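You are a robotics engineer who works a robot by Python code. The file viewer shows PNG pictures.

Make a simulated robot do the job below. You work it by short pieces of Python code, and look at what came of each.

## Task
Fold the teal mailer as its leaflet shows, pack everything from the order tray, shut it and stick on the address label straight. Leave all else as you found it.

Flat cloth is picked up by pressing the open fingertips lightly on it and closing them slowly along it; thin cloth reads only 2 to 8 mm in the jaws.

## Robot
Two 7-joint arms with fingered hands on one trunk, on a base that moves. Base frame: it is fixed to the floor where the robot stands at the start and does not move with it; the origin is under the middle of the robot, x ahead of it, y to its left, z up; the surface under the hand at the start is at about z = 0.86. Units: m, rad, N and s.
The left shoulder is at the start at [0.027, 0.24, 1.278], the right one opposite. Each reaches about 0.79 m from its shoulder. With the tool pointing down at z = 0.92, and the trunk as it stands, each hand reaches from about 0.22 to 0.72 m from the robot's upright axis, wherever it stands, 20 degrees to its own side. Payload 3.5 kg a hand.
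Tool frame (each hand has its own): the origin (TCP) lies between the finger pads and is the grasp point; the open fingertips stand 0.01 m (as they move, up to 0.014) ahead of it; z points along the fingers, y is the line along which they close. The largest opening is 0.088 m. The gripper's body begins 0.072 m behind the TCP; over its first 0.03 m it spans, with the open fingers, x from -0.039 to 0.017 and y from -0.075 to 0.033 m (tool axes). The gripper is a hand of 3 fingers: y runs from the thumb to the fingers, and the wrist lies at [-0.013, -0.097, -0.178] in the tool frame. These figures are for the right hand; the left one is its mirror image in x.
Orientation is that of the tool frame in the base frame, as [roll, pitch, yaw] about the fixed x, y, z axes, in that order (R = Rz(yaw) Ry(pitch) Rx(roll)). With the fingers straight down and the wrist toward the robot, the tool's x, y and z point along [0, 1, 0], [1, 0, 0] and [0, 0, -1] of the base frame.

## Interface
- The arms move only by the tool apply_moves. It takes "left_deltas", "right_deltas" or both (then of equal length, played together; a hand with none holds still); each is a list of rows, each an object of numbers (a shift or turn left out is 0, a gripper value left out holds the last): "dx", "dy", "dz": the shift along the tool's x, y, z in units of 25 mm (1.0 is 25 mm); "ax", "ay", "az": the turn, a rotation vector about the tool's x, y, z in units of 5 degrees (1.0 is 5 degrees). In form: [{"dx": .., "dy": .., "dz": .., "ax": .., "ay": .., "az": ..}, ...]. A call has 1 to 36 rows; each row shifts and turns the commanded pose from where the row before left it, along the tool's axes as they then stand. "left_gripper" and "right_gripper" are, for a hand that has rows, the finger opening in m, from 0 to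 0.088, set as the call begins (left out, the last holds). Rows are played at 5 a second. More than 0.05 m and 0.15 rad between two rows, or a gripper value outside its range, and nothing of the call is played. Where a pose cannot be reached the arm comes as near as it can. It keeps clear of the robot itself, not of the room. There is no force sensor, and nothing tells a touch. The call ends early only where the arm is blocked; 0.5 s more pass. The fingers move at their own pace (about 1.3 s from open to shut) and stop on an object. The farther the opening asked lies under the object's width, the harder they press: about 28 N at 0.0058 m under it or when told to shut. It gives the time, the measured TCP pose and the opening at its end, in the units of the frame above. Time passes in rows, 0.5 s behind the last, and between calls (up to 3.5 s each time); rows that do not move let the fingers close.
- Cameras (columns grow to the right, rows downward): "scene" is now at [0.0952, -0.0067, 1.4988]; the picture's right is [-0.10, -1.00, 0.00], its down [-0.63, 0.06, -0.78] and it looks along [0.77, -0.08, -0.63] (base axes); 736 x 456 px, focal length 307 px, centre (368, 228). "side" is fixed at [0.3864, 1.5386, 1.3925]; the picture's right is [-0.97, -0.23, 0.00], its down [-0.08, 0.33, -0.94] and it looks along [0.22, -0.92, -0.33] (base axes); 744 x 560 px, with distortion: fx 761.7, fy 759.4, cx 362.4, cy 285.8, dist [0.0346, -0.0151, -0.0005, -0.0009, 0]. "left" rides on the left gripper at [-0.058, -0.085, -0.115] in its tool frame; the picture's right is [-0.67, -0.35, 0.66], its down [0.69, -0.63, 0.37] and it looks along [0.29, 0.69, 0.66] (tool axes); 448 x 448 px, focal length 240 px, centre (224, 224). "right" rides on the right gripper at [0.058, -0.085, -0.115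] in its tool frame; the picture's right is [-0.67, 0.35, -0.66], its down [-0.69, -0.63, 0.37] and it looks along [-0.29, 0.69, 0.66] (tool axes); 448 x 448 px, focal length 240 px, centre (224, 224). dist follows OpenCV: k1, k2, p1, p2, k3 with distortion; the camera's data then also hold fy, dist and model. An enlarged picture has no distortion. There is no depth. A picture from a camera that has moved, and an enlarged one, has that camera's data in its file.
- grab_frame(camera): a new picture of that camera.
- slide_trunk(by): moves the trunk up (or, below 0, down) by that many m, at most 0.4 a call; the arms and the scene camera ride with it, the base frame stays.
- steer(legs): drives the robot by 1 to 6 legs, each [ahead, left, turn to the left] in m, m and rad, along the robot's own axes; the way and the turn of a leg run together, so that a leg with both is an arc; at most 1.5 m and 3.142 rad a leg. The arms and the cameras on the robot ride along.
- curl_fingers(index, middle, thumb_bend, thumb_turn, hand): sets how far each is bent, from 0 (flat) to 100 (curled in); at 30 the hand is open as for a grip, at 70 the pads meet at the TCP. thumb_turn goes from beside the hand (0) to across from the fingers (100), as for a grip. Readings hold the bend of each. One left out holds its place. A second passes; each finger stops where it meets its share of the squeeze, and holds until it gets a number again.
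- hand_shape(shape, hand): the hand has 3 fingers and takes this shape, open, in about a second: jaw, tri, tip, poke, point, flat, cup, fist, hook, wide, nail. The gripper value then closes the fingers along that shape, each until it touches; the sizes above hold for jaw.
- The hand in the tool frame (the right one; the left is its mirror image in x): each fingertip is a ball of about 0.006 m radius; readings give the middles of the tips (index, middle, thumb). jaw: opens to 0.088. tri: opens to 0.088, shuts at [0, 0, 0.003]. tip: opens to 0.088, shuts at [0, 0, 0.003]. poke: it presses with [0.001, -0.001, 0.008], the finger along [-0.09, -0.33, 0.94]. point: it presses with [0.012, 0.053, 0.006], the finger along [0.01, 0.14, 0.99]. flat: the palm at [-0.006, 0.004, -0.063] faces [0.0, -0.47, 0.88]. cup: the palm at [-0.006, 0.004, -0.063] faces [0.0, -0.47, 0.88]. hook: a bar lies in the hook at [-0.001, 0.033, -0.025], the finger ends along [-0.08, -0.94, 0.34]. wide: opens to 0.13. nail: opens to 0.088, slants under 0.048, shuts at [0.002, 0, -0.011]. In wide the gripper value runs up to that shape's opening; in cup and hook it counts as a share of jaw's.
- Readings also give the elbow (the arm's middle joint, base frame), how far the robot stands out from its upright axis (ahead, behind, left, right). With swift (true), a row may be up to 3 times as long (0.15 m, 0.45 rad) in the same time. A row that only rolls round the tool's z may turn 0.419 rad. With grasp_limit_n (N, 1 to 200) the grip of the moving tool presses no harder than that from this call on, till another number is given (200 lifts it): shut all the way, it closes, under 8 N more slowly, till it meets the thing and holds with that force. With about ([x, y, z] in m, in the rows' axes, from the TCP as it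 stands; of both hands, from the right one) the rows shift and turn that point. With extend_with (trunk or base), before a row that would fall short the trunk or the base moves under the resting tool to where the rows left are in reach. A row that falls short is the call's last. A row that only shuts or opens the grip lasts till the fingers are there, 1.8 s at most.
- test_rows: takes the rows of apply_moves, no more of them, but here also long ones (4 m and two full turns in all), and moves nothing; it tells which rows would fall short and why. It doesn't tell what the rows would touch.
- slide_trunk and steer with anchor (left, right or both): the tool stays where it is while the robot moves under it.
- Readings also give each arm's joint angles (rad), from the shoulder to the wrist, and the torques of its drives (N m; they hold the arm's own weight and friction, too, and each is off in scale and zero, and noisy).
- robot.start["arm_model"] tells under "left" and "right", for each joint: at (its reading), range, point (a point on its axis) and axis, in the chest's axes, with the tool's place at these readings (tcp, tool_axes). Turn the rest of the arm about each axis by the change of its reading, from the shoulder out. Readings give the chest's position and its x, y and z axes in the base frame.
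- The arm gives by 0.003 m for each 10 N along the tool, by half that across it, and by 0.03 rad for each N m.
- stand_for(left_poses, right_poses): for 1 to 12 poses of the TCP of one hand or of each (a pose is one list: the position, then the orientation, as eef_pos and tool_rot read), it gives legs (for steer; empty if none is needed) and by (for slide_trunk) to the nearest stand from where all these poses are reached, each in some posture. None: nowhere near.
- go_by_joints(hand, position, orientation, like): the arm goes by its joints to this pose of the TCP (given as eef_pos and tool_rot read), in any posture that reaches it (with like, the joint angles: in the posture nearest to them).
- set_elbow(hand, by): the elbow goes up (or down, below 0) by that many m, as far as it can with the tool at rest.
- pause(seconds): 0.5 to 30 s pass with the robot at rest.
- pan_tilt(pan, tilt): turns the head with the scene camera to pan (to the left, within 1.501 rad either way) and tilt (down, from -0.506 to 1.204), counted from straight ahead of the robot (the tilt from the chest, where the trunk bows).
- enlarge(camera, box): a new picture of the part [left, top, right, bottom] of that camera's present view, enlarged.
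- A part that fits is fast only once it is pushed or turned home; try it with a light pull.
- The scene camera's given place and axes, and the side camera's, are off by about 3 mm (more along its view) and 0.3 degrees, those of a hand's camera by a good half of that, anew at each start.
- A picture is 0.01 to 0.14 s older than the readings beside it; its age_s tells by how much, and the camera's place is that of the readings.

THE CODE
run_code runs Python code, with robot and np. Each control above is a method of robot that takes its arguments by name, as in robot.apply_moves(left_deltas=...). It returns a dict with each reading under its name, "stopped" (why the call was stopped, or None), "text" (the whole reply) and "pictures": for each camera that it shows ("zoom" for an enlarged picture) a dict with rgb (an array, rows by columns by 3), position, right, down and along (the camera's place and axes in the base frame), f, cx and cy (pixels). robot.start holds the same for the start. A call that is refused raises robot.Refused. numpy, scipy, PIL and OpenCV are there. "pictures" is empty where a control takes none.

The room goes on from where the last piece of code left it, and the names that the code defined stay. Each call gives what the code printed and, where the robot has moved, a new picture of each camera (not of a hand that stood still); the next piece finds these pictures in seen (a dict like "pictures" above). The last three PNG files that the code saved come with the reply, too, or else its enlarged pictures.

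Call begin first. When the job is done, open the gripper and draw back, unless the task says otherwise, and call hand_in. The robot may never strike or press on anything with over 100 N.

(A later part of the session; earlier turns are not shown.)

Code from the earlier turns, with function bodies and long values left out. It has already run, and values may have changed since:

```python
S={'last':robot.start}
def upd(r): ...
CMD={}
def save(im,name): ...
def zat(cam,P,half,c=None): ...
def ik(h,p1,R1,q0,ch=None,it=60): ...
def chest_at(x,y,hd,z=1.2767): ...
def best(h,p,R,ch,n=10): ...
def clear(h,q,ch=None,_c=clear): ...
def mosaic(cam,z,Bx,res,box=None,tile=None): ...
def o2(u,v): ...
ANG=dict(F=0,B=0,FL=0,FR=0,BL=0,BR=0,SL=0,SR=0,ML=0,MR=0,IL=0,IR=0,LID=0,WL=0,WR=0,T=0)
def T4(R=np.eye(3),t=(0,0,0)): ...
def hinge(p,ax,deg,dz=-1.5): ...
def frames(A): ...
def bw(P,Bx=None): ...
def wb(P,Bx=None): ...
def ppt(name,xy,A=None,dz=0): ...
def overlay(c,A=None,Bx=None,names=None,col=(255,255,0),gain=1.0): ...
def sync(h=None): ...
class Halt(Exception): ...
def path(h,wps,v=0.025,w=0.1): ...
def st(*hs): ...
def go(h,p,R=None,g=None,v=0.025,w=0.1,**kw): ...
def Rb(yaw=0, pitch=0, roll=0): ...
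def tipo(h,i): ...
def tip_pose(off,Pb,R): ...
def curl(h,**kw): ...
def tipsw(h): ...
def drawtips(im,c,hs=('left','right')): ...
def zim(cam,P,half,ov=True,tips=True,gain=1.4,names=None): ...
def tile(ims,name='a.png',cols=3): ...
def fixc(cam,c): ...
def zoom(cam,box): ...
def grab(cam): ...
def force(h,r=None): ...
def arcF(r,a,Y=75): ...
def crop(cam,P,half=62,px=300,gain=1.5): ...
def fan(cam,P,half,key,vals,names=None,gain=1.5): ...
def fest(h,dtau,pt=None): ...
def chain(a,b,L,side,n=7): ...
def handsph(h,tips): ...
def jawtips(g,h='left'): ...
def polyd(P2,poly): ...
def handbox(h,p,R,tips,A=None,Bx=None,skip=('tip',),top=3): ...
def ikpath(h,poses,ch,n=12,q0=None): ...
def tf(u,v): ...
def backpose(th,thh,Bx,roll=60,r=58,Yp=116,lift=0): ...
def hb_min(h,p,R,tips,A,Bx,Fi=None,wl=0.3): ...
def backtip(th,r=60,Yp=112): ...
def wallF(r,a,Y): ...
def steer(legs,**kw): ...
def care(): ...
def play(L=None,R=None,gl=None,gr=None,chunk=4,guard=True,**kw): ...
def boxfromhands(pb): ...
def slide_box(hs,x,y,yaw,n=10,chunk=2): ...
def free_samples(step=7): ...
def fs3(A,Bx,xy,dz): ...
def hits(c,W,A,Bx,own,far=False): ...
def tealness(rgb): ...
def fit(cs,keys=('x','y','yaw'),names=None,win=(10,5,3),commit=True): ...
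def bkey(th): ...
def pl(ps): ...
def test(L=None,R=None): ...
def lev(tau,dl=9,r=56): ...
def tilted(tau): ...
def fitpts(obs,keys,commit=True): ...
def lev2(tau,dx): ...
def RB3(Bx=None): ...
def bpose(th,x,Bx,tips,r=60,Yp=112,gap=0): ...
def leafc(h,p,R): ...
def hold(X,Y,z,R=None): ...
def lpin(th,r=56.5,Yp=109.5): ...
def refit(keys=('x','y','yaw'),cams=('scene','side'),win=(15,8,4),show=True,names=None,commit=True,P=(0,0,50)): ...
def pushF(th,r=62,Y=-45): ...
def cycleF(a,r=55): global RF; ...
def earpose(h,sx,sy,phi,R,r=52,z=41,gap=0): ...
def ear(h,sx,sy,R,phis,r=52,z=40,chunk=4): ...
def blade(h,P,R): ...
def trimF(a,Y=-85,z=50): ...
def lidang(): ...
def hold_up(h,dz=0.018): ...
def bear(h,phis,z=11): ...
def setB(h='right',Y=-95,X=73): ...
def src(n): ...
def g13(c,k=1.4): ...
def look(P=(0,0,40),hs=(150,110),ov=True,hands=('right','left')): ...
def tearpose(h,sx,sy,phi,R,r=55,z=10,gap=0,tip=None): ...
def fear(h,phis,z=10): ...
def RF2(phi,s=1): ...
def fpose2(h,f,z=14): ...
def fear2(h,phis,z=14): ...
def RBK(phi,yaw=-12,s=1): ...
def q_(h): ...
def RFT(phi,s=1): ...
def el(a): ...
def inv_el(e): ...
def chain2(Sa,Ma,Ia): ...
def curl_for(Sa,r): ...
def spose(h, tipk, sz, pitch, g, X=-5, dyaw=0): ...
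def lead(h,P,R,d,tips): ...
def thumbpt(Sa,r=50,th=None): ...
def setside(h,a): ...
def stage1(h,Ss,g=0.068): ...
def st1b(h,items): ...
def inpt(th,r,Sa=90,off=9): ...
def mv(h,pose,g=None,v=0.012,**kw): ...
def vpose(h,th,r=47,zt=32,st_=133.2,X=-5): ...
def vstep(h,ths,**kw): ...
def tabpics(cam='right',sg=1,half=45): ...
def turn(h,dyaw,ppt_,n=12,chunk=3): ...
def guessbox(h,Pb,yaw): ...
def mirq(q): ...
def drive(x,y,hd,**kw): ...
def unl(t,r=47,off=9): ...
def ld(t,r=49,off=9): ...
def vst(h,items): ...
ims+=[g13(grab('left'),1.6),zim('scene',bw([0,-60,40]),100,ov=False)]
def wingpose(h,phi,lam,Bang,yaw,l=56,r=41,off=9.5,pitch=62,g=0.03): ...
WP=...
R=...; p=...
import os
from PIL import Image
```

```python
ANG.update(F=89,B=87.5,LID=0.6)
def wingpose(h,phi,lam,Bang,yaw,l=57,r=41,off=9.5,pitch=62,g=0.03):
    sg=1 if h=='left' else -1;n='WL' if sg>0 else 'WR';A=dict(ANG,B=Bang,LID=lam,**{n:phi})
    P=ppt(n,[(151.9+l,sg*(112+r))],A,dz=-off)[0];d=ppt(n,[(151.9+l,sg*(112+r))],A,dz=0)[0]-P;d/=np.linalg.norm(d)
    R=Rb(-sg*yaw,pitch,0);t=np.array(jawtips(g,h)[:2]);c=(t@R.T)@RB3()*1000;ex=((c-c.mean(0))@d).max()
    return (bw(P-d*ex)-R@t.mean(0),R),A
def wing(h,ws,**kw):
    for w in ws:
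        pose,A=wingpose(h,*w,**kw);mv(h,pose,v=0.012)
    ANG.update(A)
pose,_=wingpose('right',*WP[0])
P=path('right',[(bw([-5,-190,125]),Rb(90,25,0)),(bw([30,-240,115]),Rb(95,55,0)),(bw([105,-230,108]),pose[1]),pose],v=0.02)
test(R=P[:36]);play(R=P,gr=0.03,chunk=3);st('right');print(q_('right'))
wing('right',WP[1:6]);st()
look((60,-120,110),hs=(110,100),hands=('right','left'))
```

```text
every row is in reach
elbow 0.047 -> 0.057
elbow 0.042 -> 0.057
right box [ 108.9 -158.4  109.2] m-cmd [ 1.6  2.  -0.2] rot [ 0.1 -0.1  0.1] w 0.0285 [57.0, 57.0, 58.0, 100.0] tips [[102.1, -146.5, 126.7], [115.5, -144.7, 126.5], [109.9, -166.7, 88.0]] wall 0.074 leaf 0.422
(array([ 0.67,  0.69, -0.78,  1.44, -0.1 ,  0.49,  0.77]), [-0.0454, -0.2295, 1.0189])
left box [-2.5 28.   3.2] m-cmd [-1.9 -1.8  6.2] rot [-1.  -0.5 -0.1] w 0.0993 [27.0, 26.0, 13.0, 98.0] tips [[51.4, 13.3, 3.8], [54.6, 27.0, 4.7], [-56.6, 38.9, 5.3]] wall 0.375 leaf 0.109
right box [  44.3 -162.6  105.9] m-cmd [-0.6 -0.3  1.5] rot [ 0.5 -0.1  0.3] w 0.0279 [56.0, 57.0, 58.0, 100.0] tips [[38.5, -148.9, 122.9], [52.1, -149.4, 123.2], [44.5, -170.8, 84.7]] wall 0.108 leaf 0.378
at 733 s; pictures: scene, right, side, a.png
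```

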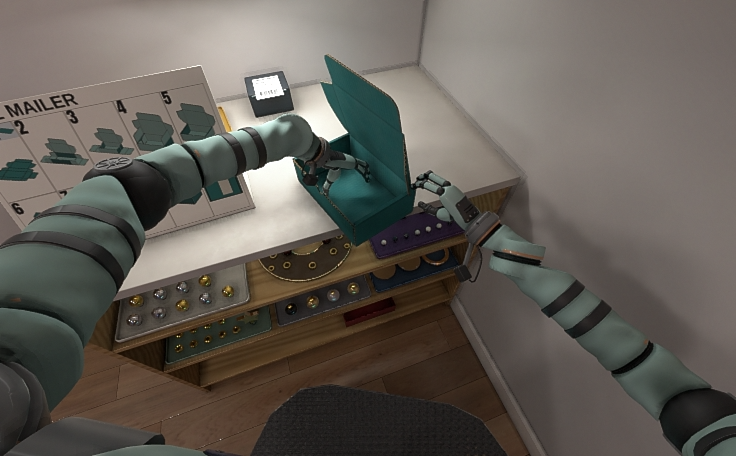

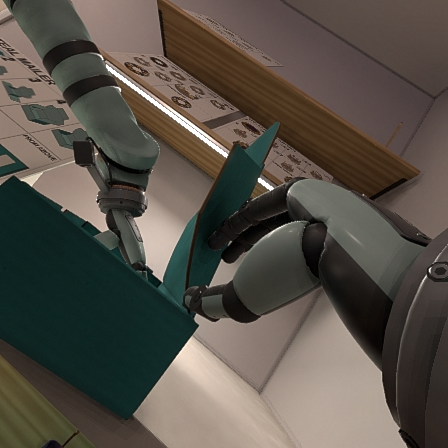

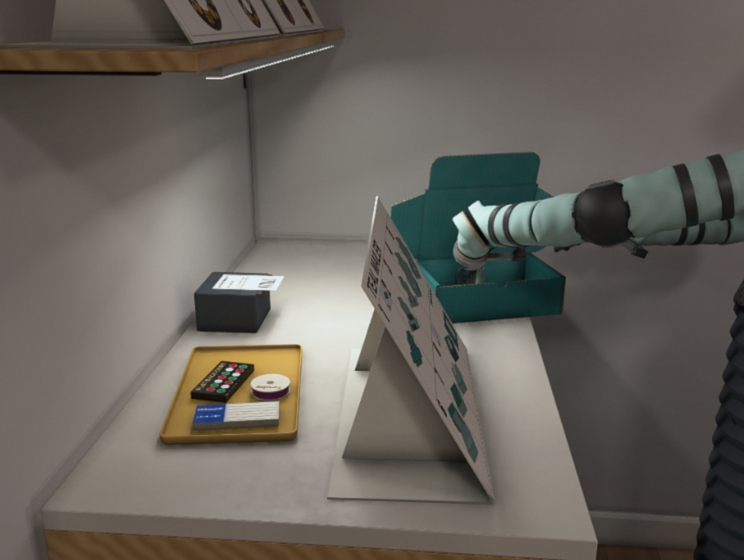

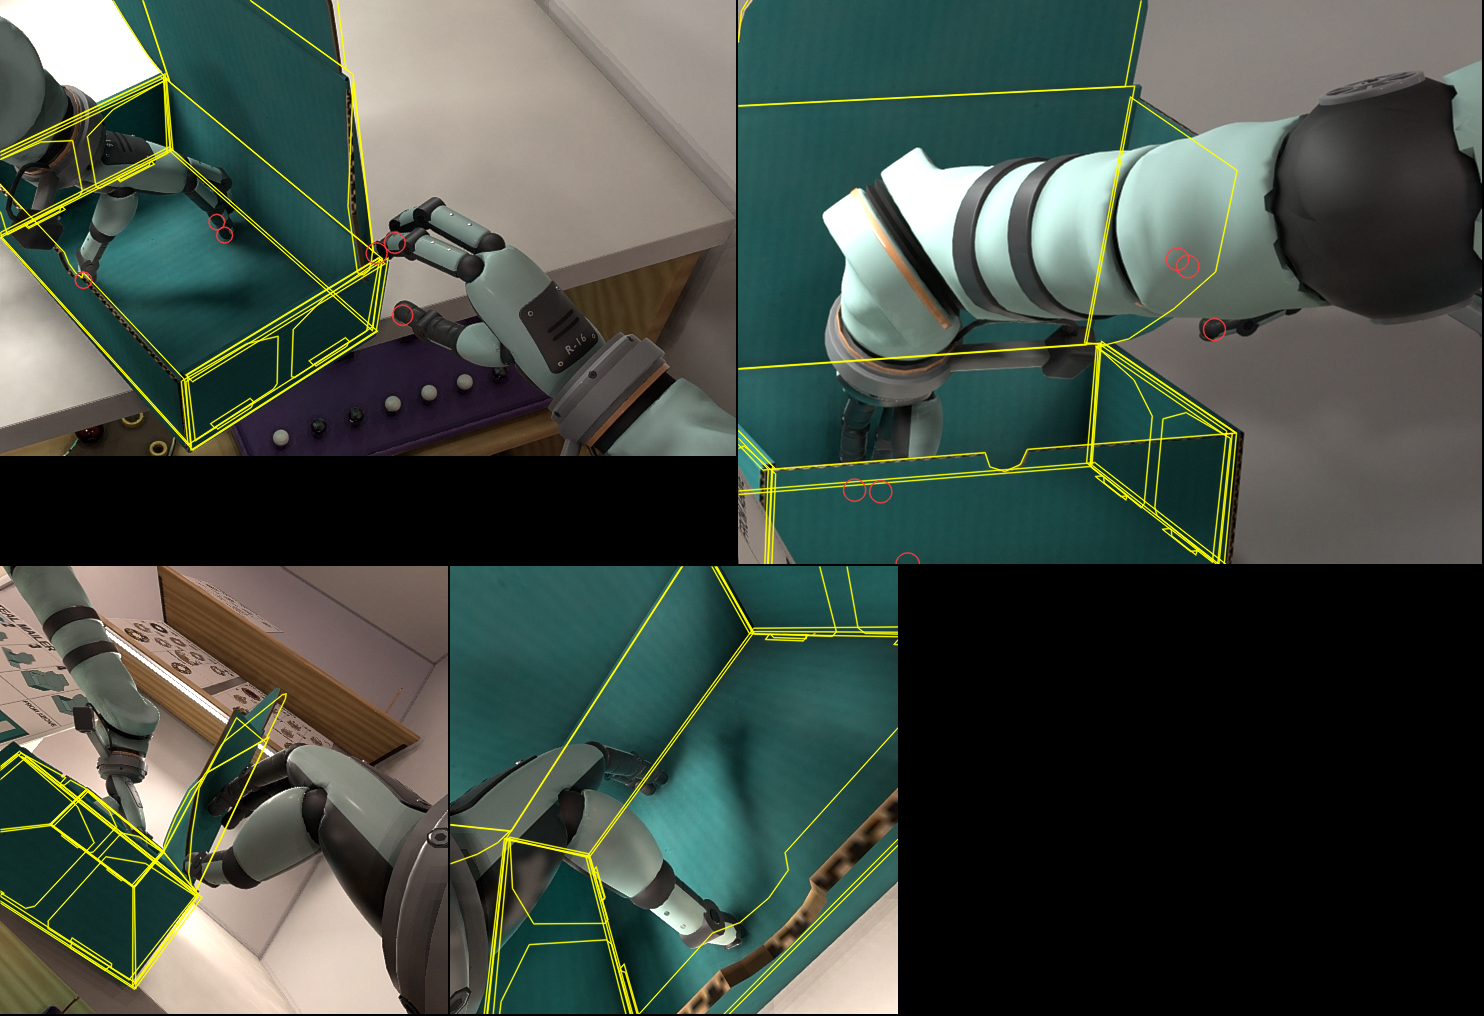

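```python
wing('right',WP[6:9]);st('right');i1=zim('scene',bw([50,-110,130]),110)
wing('right',WP[9:11]);st()
tile([i1,zim('scene',bw([50,-110,130]),110),overlay(grab('right'),gain=1.5),zim('side',bw([50,-100,130]),100)],cols=2)
```

```text
right box [  31.  -132.4  110.6] m-cmd [-0.3  2.1  1.5] rot [ 0.3 -0.3  0.2] w 0.0281 [56.0, 57.0, 58.0, 100.0] tips [[27.9, -118.4, 127.7], [41.6, -121.4, 127.9], [29.5, -140.4, 89.4]] wall 0.188 leaf 0.351
left box [-2.6 28.1  3.3] m-cmd [-1.9 -1.7  6.3] rot [-0.9 -0.5 -0. ] w 0.0991 [27.0, 26.0, 13.0, 98.0] tips [[50.7, 13.1, 5.2], [55.4, 27.0, 4.8], [-56.6, 38.4, 4.0]] wall 0.375 leaf 0.11
right box [  43.2 -115.8  118. ] m-cmd [-1.2  2.5  1.8] rot [ 0.3 -0.2 -0.1] w 0.0283 [56.0, 58.0, 58.0, 100.0] tips [[42.1, -102.3, 134.9], [55.1, -107.6, 133.9], [40.1, -123.4, 96.8]] wall 0.25 leaf 0.349
at 737 s; pictures: scene, right, side, a.png
```

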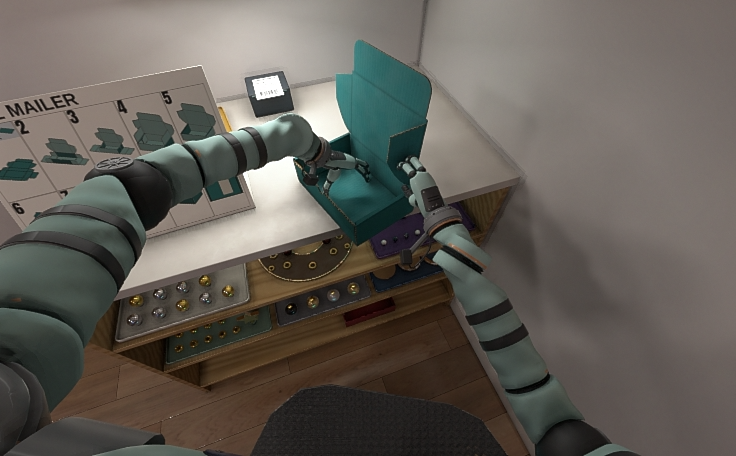

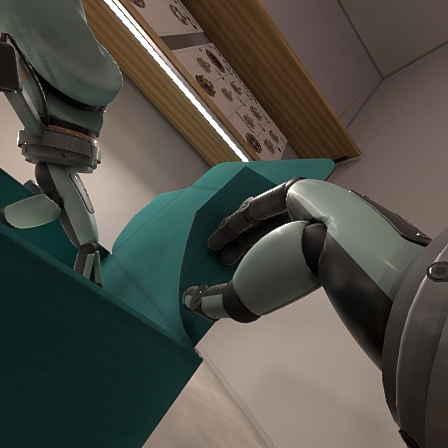

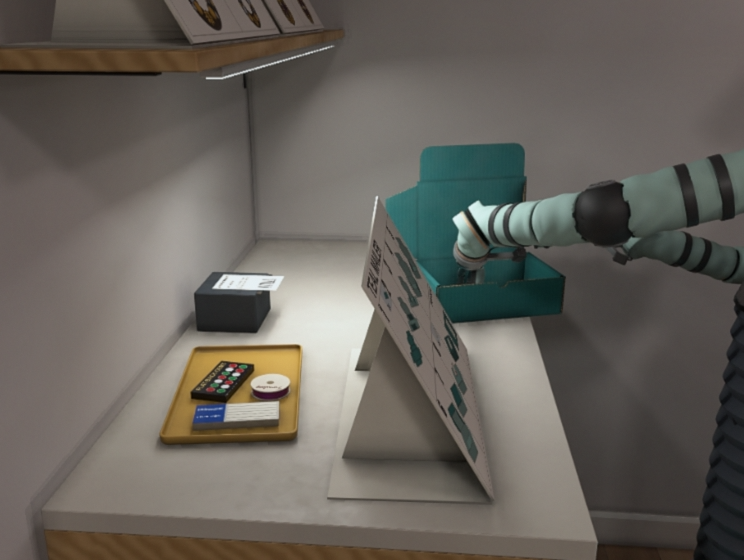

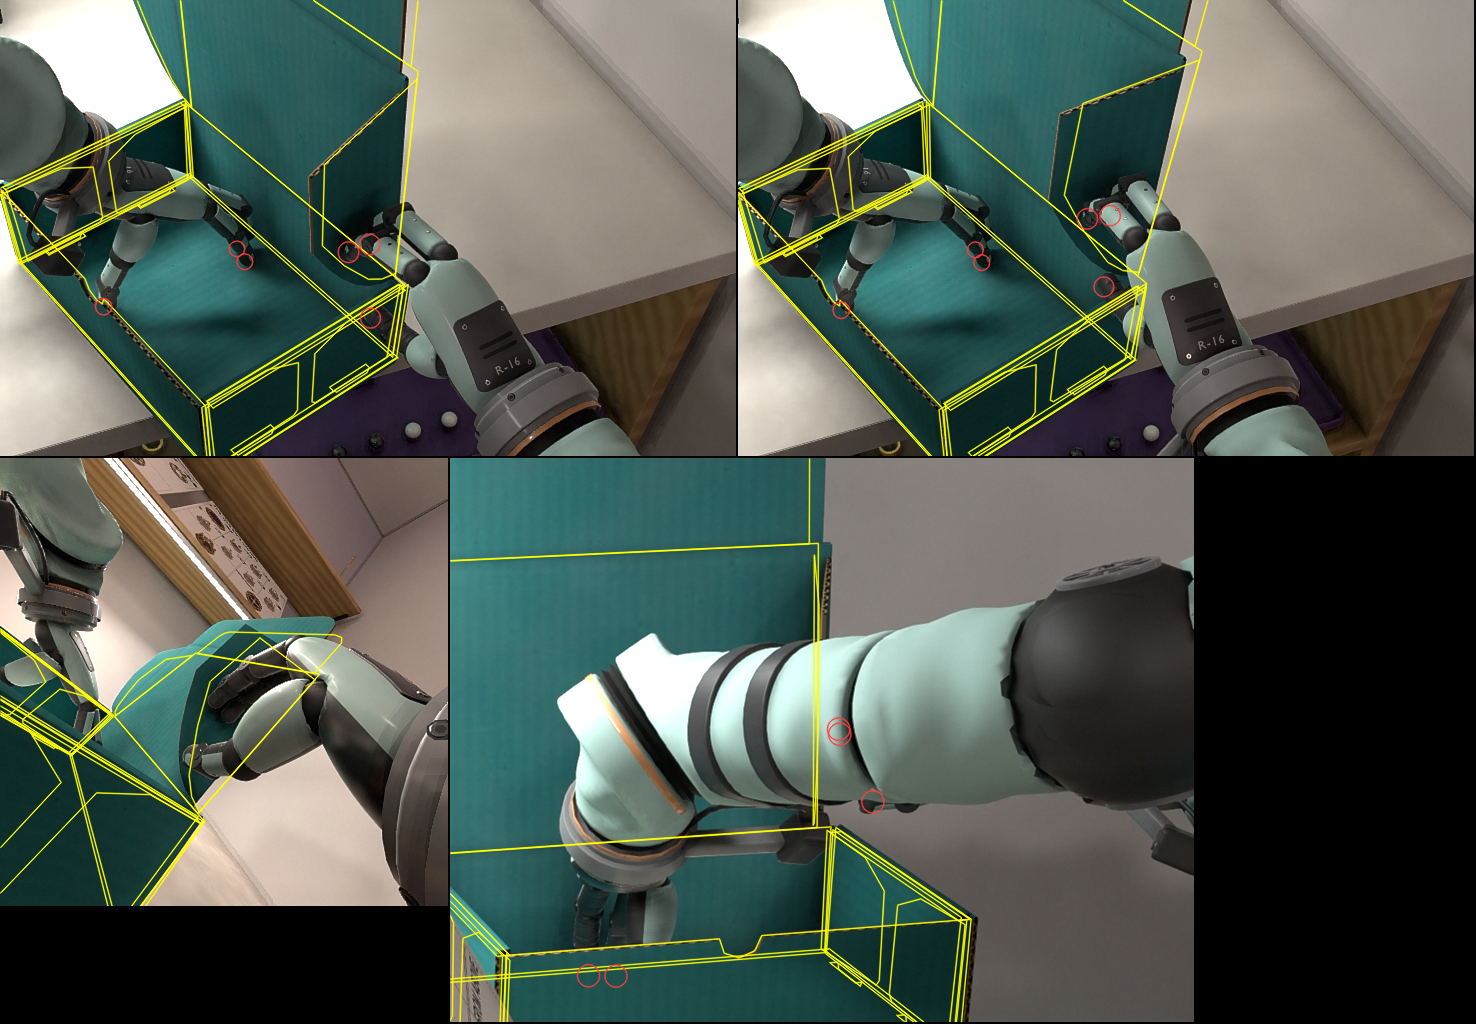

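```python
wing('right',WP[11:]);st('right')
ANG.update(LID=-5);refit(('LID','WR'),win=(12,6,3),show=False,P=(50,-80,130));i1=zim('scene',bw([50,-110,150]),90)
wing('right',[WP[10],WP[8],(72,2,88,85),(55,2,88,85)]);ANG.update(WR=84,LID=0,B=88)
refit(('x','y','yaw','LID','WR'),win=(12,6,3),show=False,P=(50,-60,130))
tile([i1,fan('scene',[50,-110,150],70,'WR',(80,85,90),names=['WR','LID']),overlay(grab('right'),gain=1.5),zim('side',bw([50,-100,130]),100)],cols=2)
```

```text
right box [  51.4 -106.4  121.1] m-cmd [-1.7  0.9  3. ] rot [ 0.4 -0.2  0.2] w 0.0285 [56.0, 57.0, 58.0, 100.0] tips [[52.4, -93.0, 137.6], [64.8, -99.7, 137.2], [47.4, -113.6, 99.9]] wall 0.293 leaf 0.344
fit {'LID': -6.0, 'WR': 127.0} med res mm 1.35 {'LID': 2, 'T': 63, 'BL': 1, 'SL': 9, 'WL': 39, 'SR': 14}
fit {'x': 0.4843, 'y': 0.1312, 'yaw': -62.9, 'LID': -2.9, 'WR': 85.2} med res mm 0.58 {'base': 2, 'B': 1, 'LID': 7, 'T': 71, 'BL': 1, 'SL': 9, 'WL': 42, 'SR': 21, 'WR': 12}
at 742 s; pictures: scene, right, side, a.png
```

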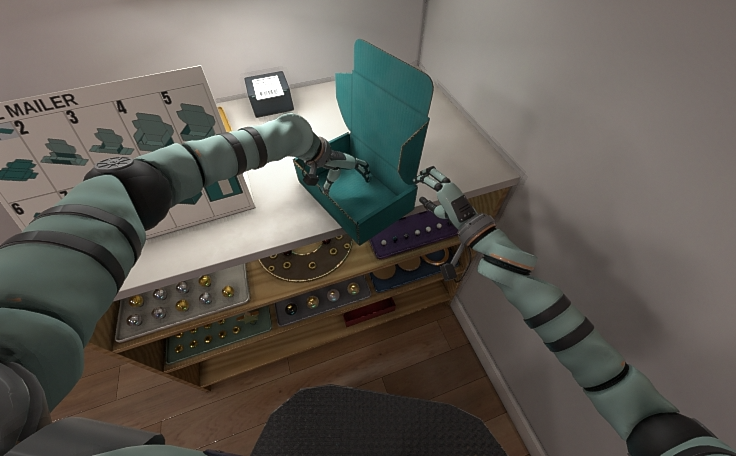

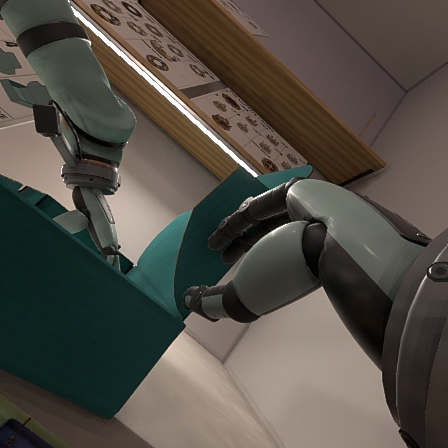

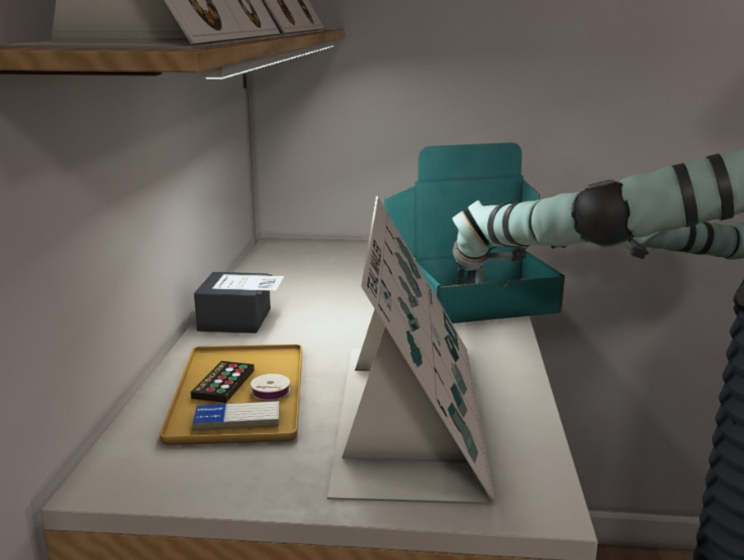

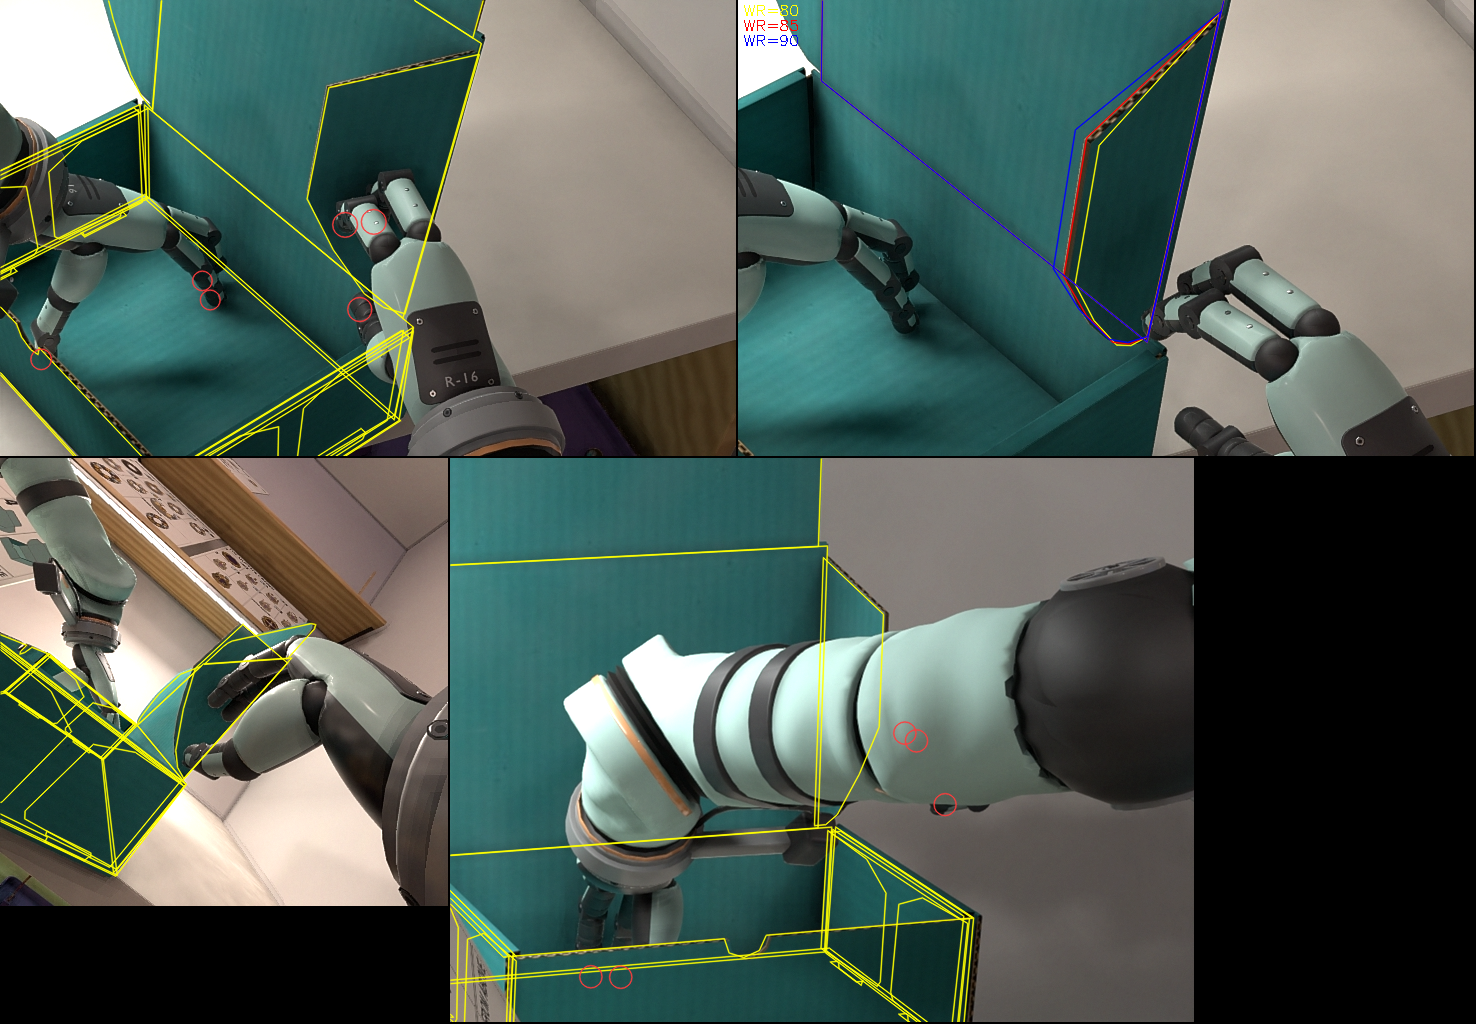

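```python
def tuckpose(h,phi,lam,r=48,Y=84,lead_=0,Bang=None,out=0):
    sg=1 if h=='left' else -1;A=dict(ANG,LID=lam,T=phi)
    if Bang: A['B']=Bang
    P=ppt('T',[(306.6+r,sg*(Y+out))],A,dz=-1.5)[0]
    a=np.radians(A['B']+lam+phi+lead_);y=np.array([np.sin(a),0,-np.cos(a)]);z=np.array([0,-sg,0.]);x=np.cross(y,z)
    return (bw(P),RB3()@np.c_[x,y,z]),A
p0,A=tuckpose('right',0,ANG['LID']);pa,_=tuckpose('right',0,ANG['LID'],out=60)
print(wb(p0[0]),np.round(RB3().T@p0[1],2))
P=path('right',[(bw([45,-195,150]),None),(bw([70,-190,250]),pa[1]),pa,p0],v=0.04,w=0.14)
PT=[tuckpose('right',f,l)[0] for f,l in ((15,8),(40,8),(70,8),(100,8),(112,8))]
print(len(P));test(R=P+PT)
q=S['last']['right_joint angles']
for p,R in P[::4]+PT:
    q,e=ik('right',p,R,q);print(q.round(2),round(e*1000),clear('right',q)['wall'])
```

```text
[ 99.3967 -84.     272.6269] [[ 0.08  1.   -0.  ]
 [-0.   -0.    1.  ]
 [ 1.   -0.08  0.  ]]
19
right hand would fall short: row 23, 24 (row 23: joint 7 at its end (1 is at the shoulder); short by 0.019 m and 0.401 rad; another posture of the arm reaches the last pose; with extend_with the robot looks for a place from which the rows are in reach)
[ 0.38  0.51 -0.58  1.85 -0.14 -0.08  0.77] 0 0.133
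[ 0.29  0.41 -0.45  1.99  0.02 -0.25  0.95] 0 0.165
[ 0.22  0.11 -0.29  2.05  0.15 -0.48  1.14] 0 0.234
[ 0.21 -0.27 -0.15  2.12  0.18 -0.79  1.37] 0 0.229
[ 0.48 -0.35 -0.03  1.97  0.07 -0.96  1.73] 0 0.212
[ 0.47 -0.34 -0.2   1.73 -0.41 -0.43  1.6 ] 0 0.282
[ 0.44 -0.27 -0.22  1.64 -0.74 -0.01  1.44] 0 0.296
[ 0.46 -0.23 -0.13  1.49 -1.01  0.52  1.05] 0 0.268
[ 0.56 -0.09 -0.12  1.33 -1.12  0.88  0.63] 0 0.22
[ 0.61 -0.02 -0.14  1.28 -1.17  0.99  0.47] 0 0.2
at 742 s; pictures: scene, side
```

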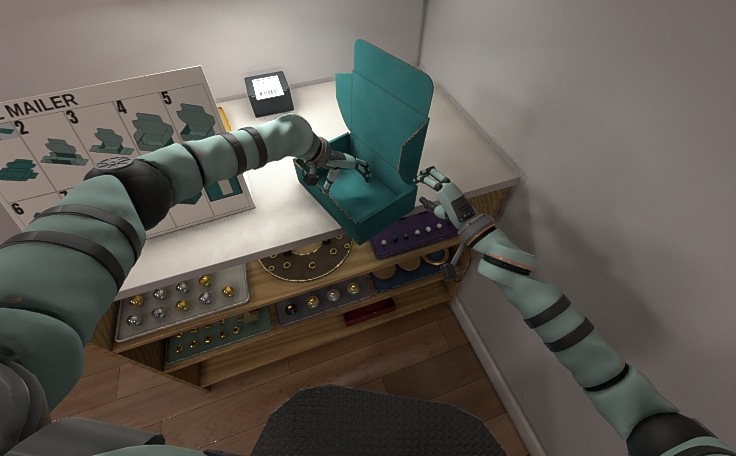

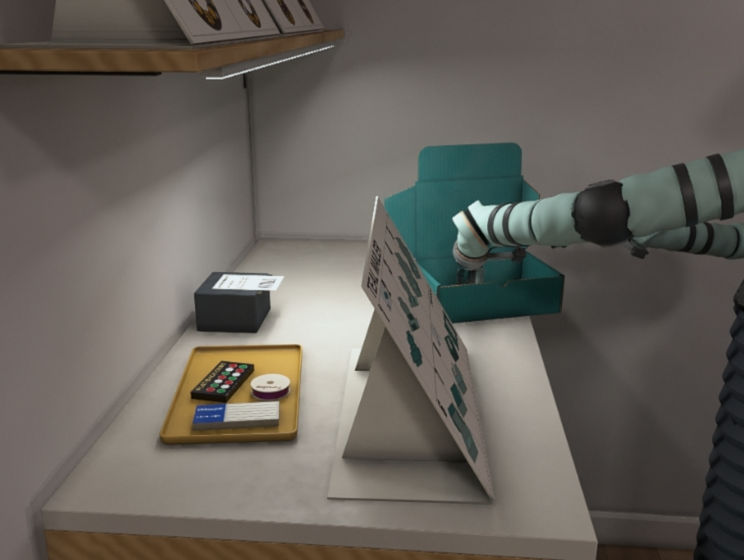

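```python
def tuckpose(h,phi,lam,r=48,Y=84,lead_=0,Bang=None,out=0,beta=0):
    sg=1 if h=='left' else -1;A=dict(ANG,LID=lam,T=phi)
    if Bang: A['B']=Bang
    P=ppt('T',[(306.6+r,sg*Y)],A,dz=-1.5)[0]
    a=np.radians(A['B']+lam+phi+lead_);y=np.array([np.sin(a),0,-np.cos(a)]);e=np.array([np.cos(a),0,np.sin(a)])
    b=np.radians(beta);z=np.array([0,-sg,0.])*np.cos(b)-e*np.sin(b);x=np.cross(y,z)
    return (bw(P-z*out),RB3()@np.c_[x,y,z]),A
for beta in (-15,0,15,30):
    p0,A=tuckpose('right',0,ANG['LID'],beta=beta);pa,_=tuckpose('right',0,ANG['LID'],out=60,beta=beta)
    P=path('right',[(bw([45,-195,150]),None),(bw([70,-190,250]),pa[1]),pa,p0],v=0.05,w=0.15)
    PT=[tuckpose('right',f,8,beta=beta)[0] for f in np.arange(8,113,8)]
    print(beta,len(P),len(PT));test(R=(P+PT)[-36:])
    q=S['last']['right_joint angles'];o=[]
    for p,R in P+PT:
        q,e=ik('right',p,R,q);o.append(q)
    print(np.round(o[len(P)-1::4],2))
```

```text
-15 18 14
right hand would fall short: row 21, 22, 23, 24, 25, 26, 27, 28, 29, 30, 31, 32 (row 21: joint 7 at its end (1 is at the shoulder); short by 0.005 m and 0.087 rad; another posture of the arm reaches the last pose; with extend_with the robot looks for a place from which the rows are in reach)
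[[ 0.56 -0.39 -0.02  1.64 -0.31 -0.42  1.96]
 [ 0.47 -0.3  -0.1   1.51 -0.79  0.29  1.58]
 [ 0.55 -0.16 -0.1   1.35 -0.95  0.73  1.18]
 [ 0.67  0.02 -0.17  1.21 -1.1   1.04  0.8 ]]
0 18 14
right hand would fall short: row 28, 29, 30, 31, 32 (row 28: joint 7 at its end (1 is at the shoulder); short by 0.005 m and 0.105 rad; another posture of the arm reaches the last pose; with extend_with the robot looks for a place from which the rows are in reach)
[[ 0.62 -0.39  0.    1.73 -0.09 -0.83  1.8 ]
 [ 0.45 -0.27 -0.23  1.67 -0.68 -0.16  1.57]
 [ 0.45 -0.26 -0.13  1.52 -1.01  0.43  1.15]
 [ 0.54 -0.12 -0.11  1.35 -1.12  0.85  0.68]]
15 17 14
every row is in reach
[[ 0.74 -0.32 -0.01  1.75  0.03 -1.25  1.84]
 [ 0.54 -0.14 -0.43  1.76 -0.66 -0.71  1.82]
 [ 0.52  0.02 -0.54  1.62 -1.62 -0.45  2.32]
 [ 0.71  0.3  -0.82  1.43 -2.03 -0.76  2.75]]
30 17 14
every row is in reach
[[ 0.9  -0.29  0.02  1.69  0.15 -1.62  1.87]
 [ 0.69 -0.06 -0.56  1.77 -0.47 -1.23  1.9 ]
 [ 0.71  0.14 -0.82  1.64 -1.02 -1.07  2.12]
 [ 0.82  0.3  -1.04  1.41 -1.49 -1.14  2.39]]
at 742 s; pictures: scene, side
```

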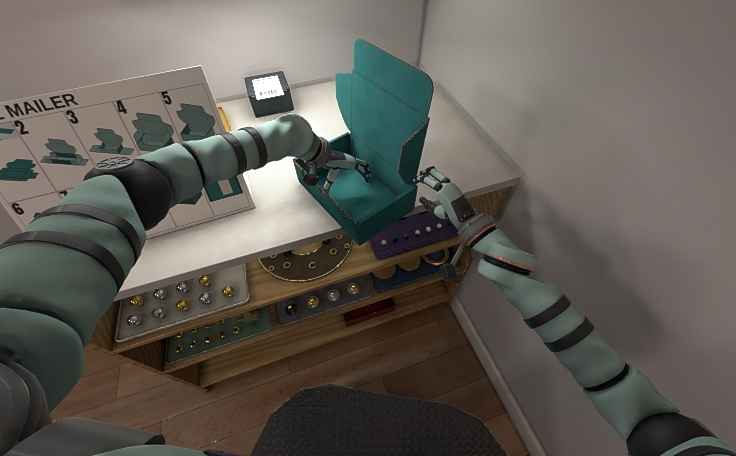

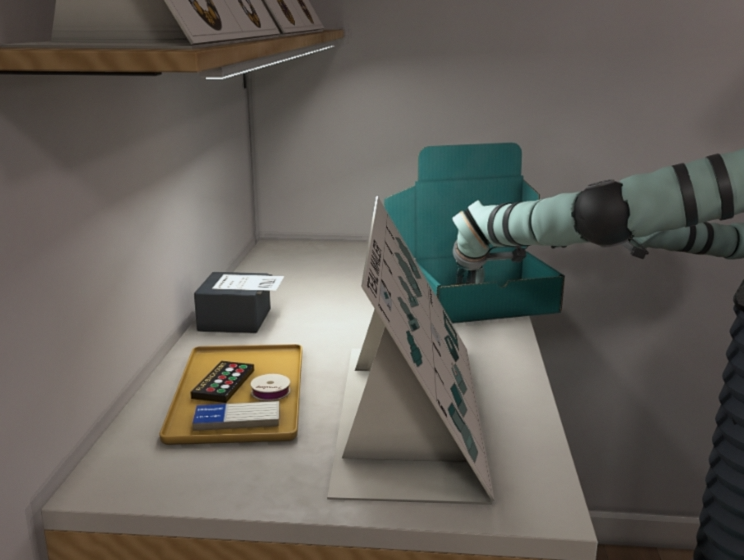

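```python
TP=[(0,-3),(4,1),(10,4),(18,5),(27,4),(36,3),(45,1),(54,-1),(63,-3),(72,-5),(81,-7),(90,-9),(98,-11),(106,-12)]
kw=dict(beta=50,Y=62,r=47)
p0,A=tuckpose('right',0,ANG['LID'],**kw);pa,_=tuckpose('right',0,ANG['LID'],out=55,**kw)
P=path('right',[(bw([45,-195,150]),None),(bw([70,-175,290]),pa[1]),pa,p0],v=0.05,w=0.15)
PT=[tuckpose('right',f,l,**kw) for f,l in TP]
print(len(P));test(R=(P+[x[0] for x in PT])[-36:])
q=S['last']['right_joint angles'];o=[]
for p,R in P+[x[0] for x in PT]:
    q,e=ik('right',p,R,q);o.append(np.r_[q,clear('right',q)['wall']])
print(np.round(o[len(P)-1::4],2))
for (p,R),A in PT[::2]+PT[-1:]:
    print(A['T'],wb(p).round(),[x for x in handbox('right',p,R,jawtips(0.003,'right'),A=A,top=12) if not x[0].startswith('T:')][:3],wb(p+R@[0.058,-0.085,-0.115]).round())
A=dict(ANG)
for p,R in P: print(handbox('right',p,R,jawtips(0.035,'right'),A=A,top=1,skip=()),end=' ')
```

```text
17
every row is in reach
[[ 1.17 -0.16 -0.05  1.39  0.39 -1.98  2.05  0.24]
 [ 1.04 -0.11 -0.45  1.54  0.08 -1.88  2.07  0.26]
 [ 1.02  0.07 -0.84  1.51 -0.27 -1.73  2.16  0.22]
 [ 1.05  0.18 -1.13  1.31 -0.62 -1.67  2.33  0.19]]
0 [100. -62. 272.] [('LID:fdist', 40), ('LID:tdist', 46), ('LID:fing', 47)] [ 26. -91. 404.]
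10 [ 67. -62. 271.] [('LID:fdist', 40), ('LID:tdist', 46), ('LID:fing', 47)] [-42. -91. 376.]
27 [ 54. -62. 266.] [('LID:fdist', 40), ('LID:tdist', 46), ('LID:fing', 47)] [-81. -91. 335.]
45 [ 52. -62. 259.] [('LID:fdist', 40), ('LID:tdist', 46), ('LID:fing', 47)] [-96. -91. 290.]
63 [ 56. -62. 250.] [('LID:fdist', 40), ('WR:thumb', 43), ('LID:tdist', 46)] [-96. -91. 244.]
81 [ 62. -62. 238.] [('WR:thumb', 25), ('WR:palm', 38), ('LID:fdist', 40)] [-84. -91. 196.]
98 [ 70. -62. 225.] [('WR:thumb', 16), ('WR:flange', 24), ('WR:palm', 25)] [-62. -91. 152.]
106 [ 73. -62. 219.] [('WR:thumb', 10), ('WR:flange', 13), ('WR:palm', 20)] [-50. -91. 130.]
[('WR:tip', 40)] [('WR:tip', 57)] [('WR:tip', 55)] [('WR:tip', 53)] [('WR:tip', 52)] [('WR:tip', 51)] [('WR:tip', 52)] [('WR:tip', 55)] [('LID:tip', 57)] [('T:tip', 57)] [('T:tip', 56)] [('T:tip', 56)] [('T:tip', 57)] [('T:tip', 26)] [('T:tip', 22)] [('T:tip', 16)] [('T:tip', 16)]
at 742 s; pictures: scene, side
```

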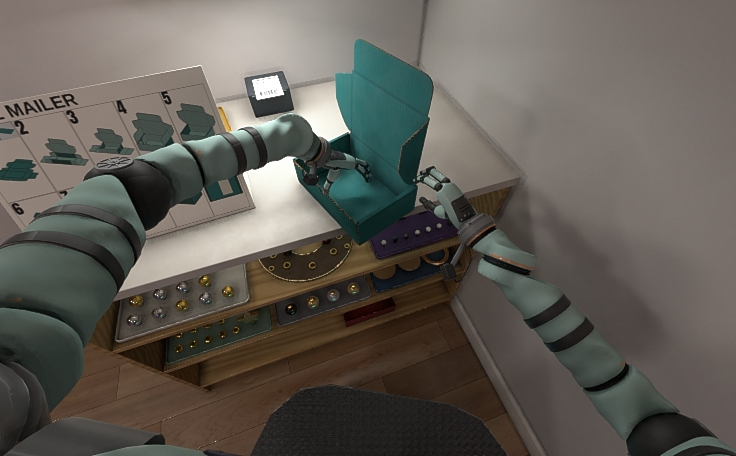

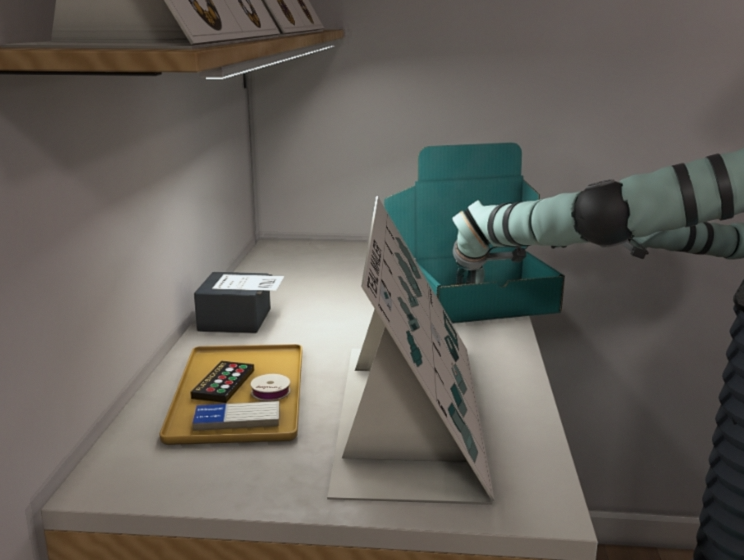

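```python
P=path('right',[(bw([45,-195,150]),None),(bw([70,-175,290]),pa[1]),pa],v=0.03,w=0.12)
play(R=P,gr=0.04,chunk=3)
refit(('x','y','yaw','LID','T'),win=(12,6,3),show=False,P=(50,-30,170))
p0,A=tuckpose('right',ANG['T'],ANG['LID'],**kw)
play(R=path('right',[p0],v=0.015));st('right');print(q_('right'))
look((80,-50,230),hs=(110,110),hands=('right',))
```

```text
fit {'x': 0.4842, 'y': 0.1312, 'yaw': -62.9, 'LID': -2.9, 'T': 0.3} med res mm 0.49 {'B': 1, 'LID': 7, 'T': 88, 'BL': 1, 'SL': 8, 'WL': 42, 'SR': 20, 'WR': 11}
right box [ 98.5 -61.5 270.7] m-cmd [ 0.2  0.7 -1. ] rot [ 0.3 -0.3 -0.1] w 0.036 [52.0, 52.0, 54.0, 100.0] tips [[123.9, -55.4, 269.5], [123.1, -65.6, 259.9], [73.3, -58.8, 270.7]] wall 0.18 leaf 0.384
(array([ 1.25,  0.2 , -0.48,  1.42,  0.88, -2.02,  2.46]), [0.1212, -0.0964, 1.1141])
at 750 s; pictures: scene, right, side, a.png
```

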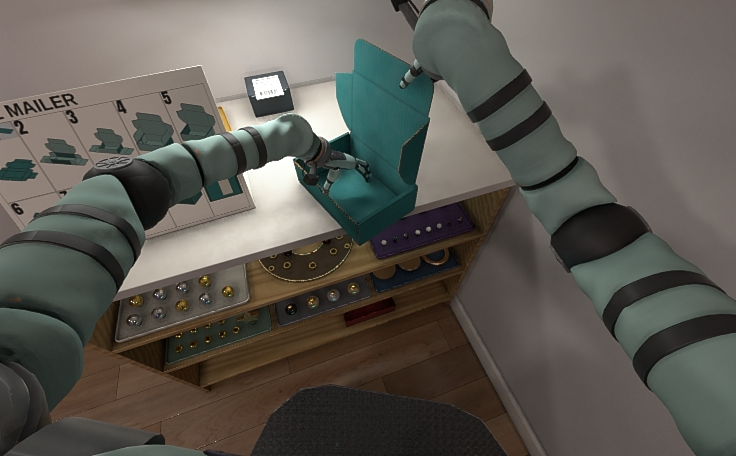

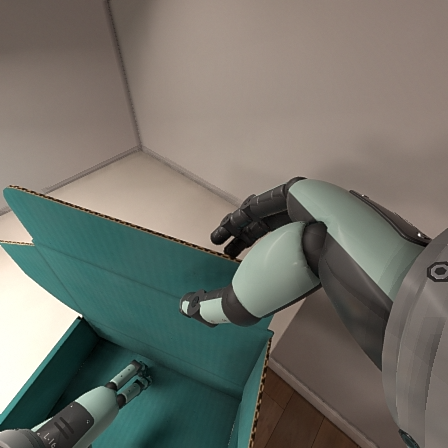

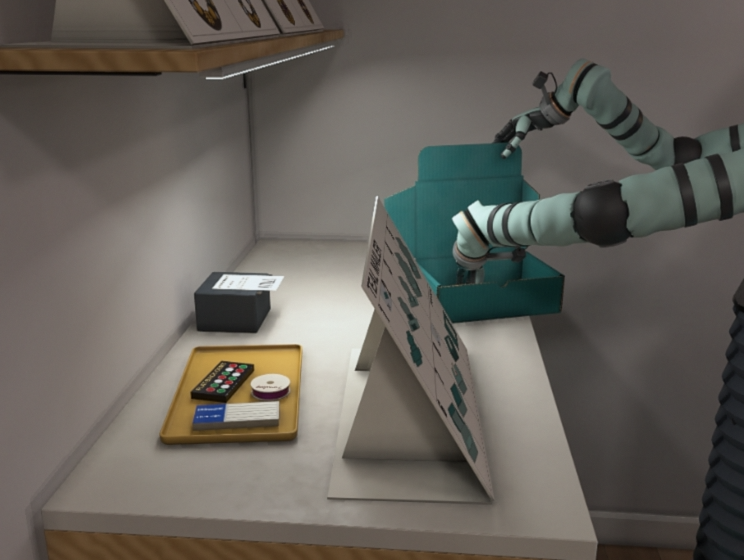

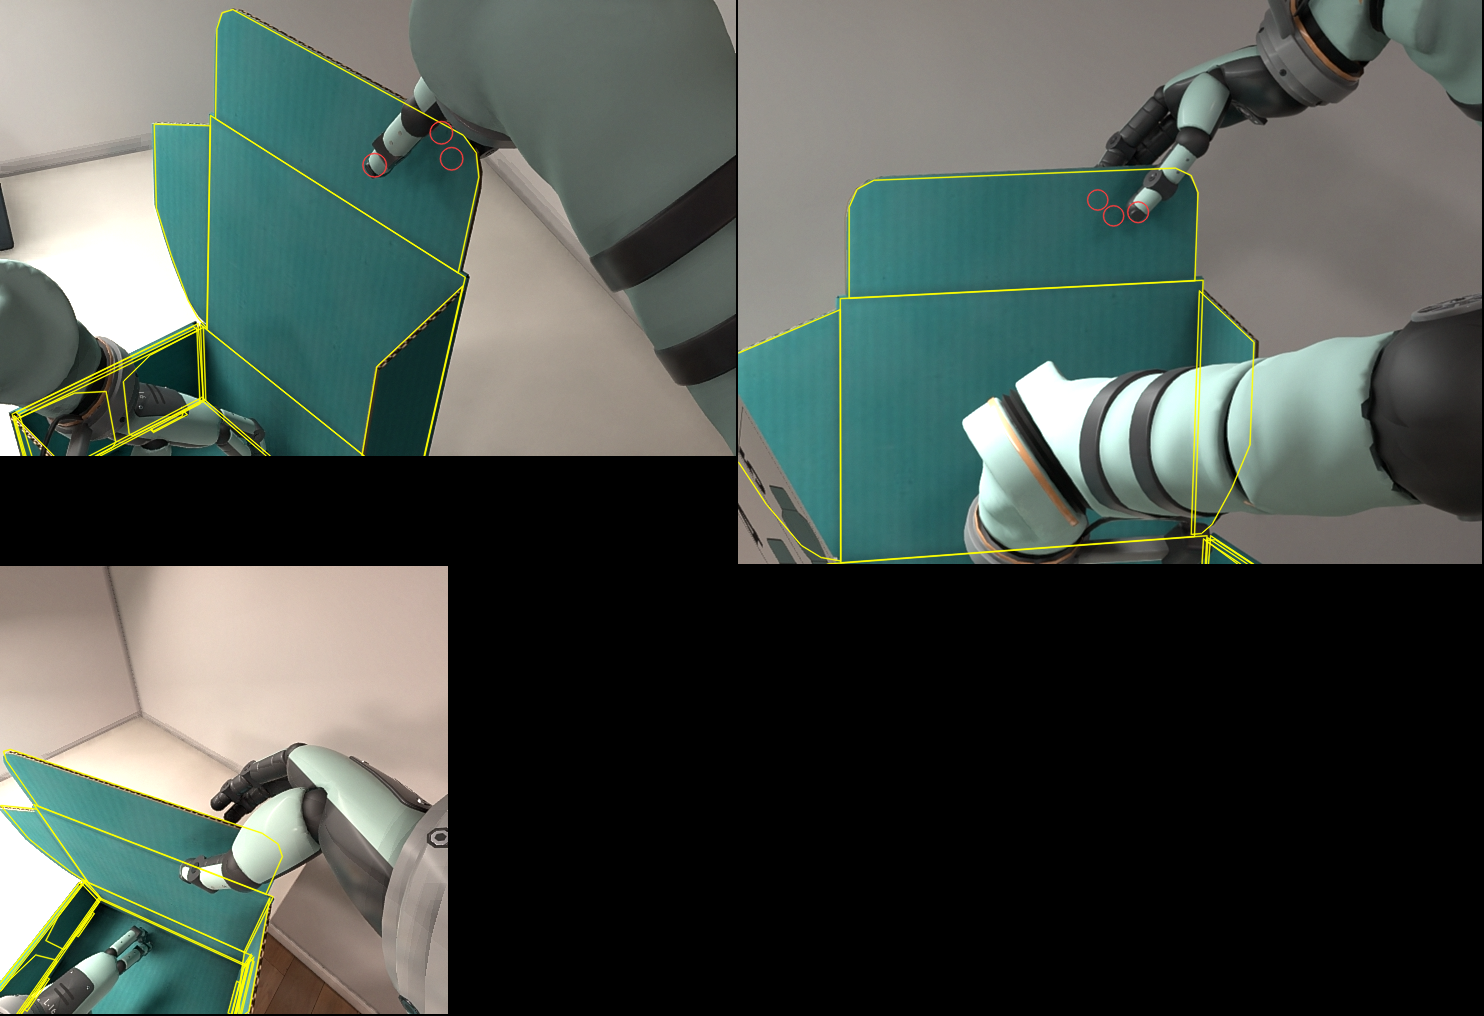

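```python
kw=dict(beta=50,Y=62,r=52)
p0,A=tuckpose('right',0,ANG['LID'],**kw);mv('right',p0)
play(R=[p0]*5,gr=0.0,chunk=5,grasp_limit_n=28);st('right')
def tuck(h,items,**k2):
    for f,l in items:
        pose,A=tuckpose(h,f,l,**{**kw,**k2});mv(h,pose,v=0.012)
    ANG.update(A)
tuck('right',TP[1:6]);st()
refit(('LID','T'),win=(25,12,6,3),P=(50,-30,200))
```

```text
right box [ 99.1 -61.8 276.3] m-cmd [-0.1  0.7 -0.3] rot [ 0.2  0.1 -0. ] w 0.0 [71.0, 70.0, 72.0, 100.0] tips [[103.8, -55.9, 276.9], [102.9, -67.0, 268.4], [95.3, -60.6, 274.8]] wall 0.181 leaf 0.386
left box [-5.6 28.3  3.9] m-cmd [-0.9 -0.7  6.9] rot [-0.8 -0.3  0.2] w 0.0991 [26.0, 24.0, 13.0, 98.0] tips [[47.5, 12.8, 5.6], [53.5, 27.6, 5.0], [-59.2, 38.6, 3.7]] wall 0.375 leaf 0.108
right box [ 45.8 -62.1 272.1] m-cmd [-1.3  2.1  5.2] rot [ 0.2 -0.1  0.1] w 0.0 [68.0, 71.0, 74.0, 100.0] tips [[52.5, -55.8, 276.3], [54.5, -67.2, 268.4], [43.9, -60.1, 271.6]] wall 0.186 leaf 0.323
fit {'LID': 9.6, 'T': 4.4} med res mm 0.71 {'LID': 6, 'T': 77, 'SL': 7, 'WL': 29, 'SR': 12, 'WR': 10}
at 757 s; pictures: scene, right, side, a.png
```

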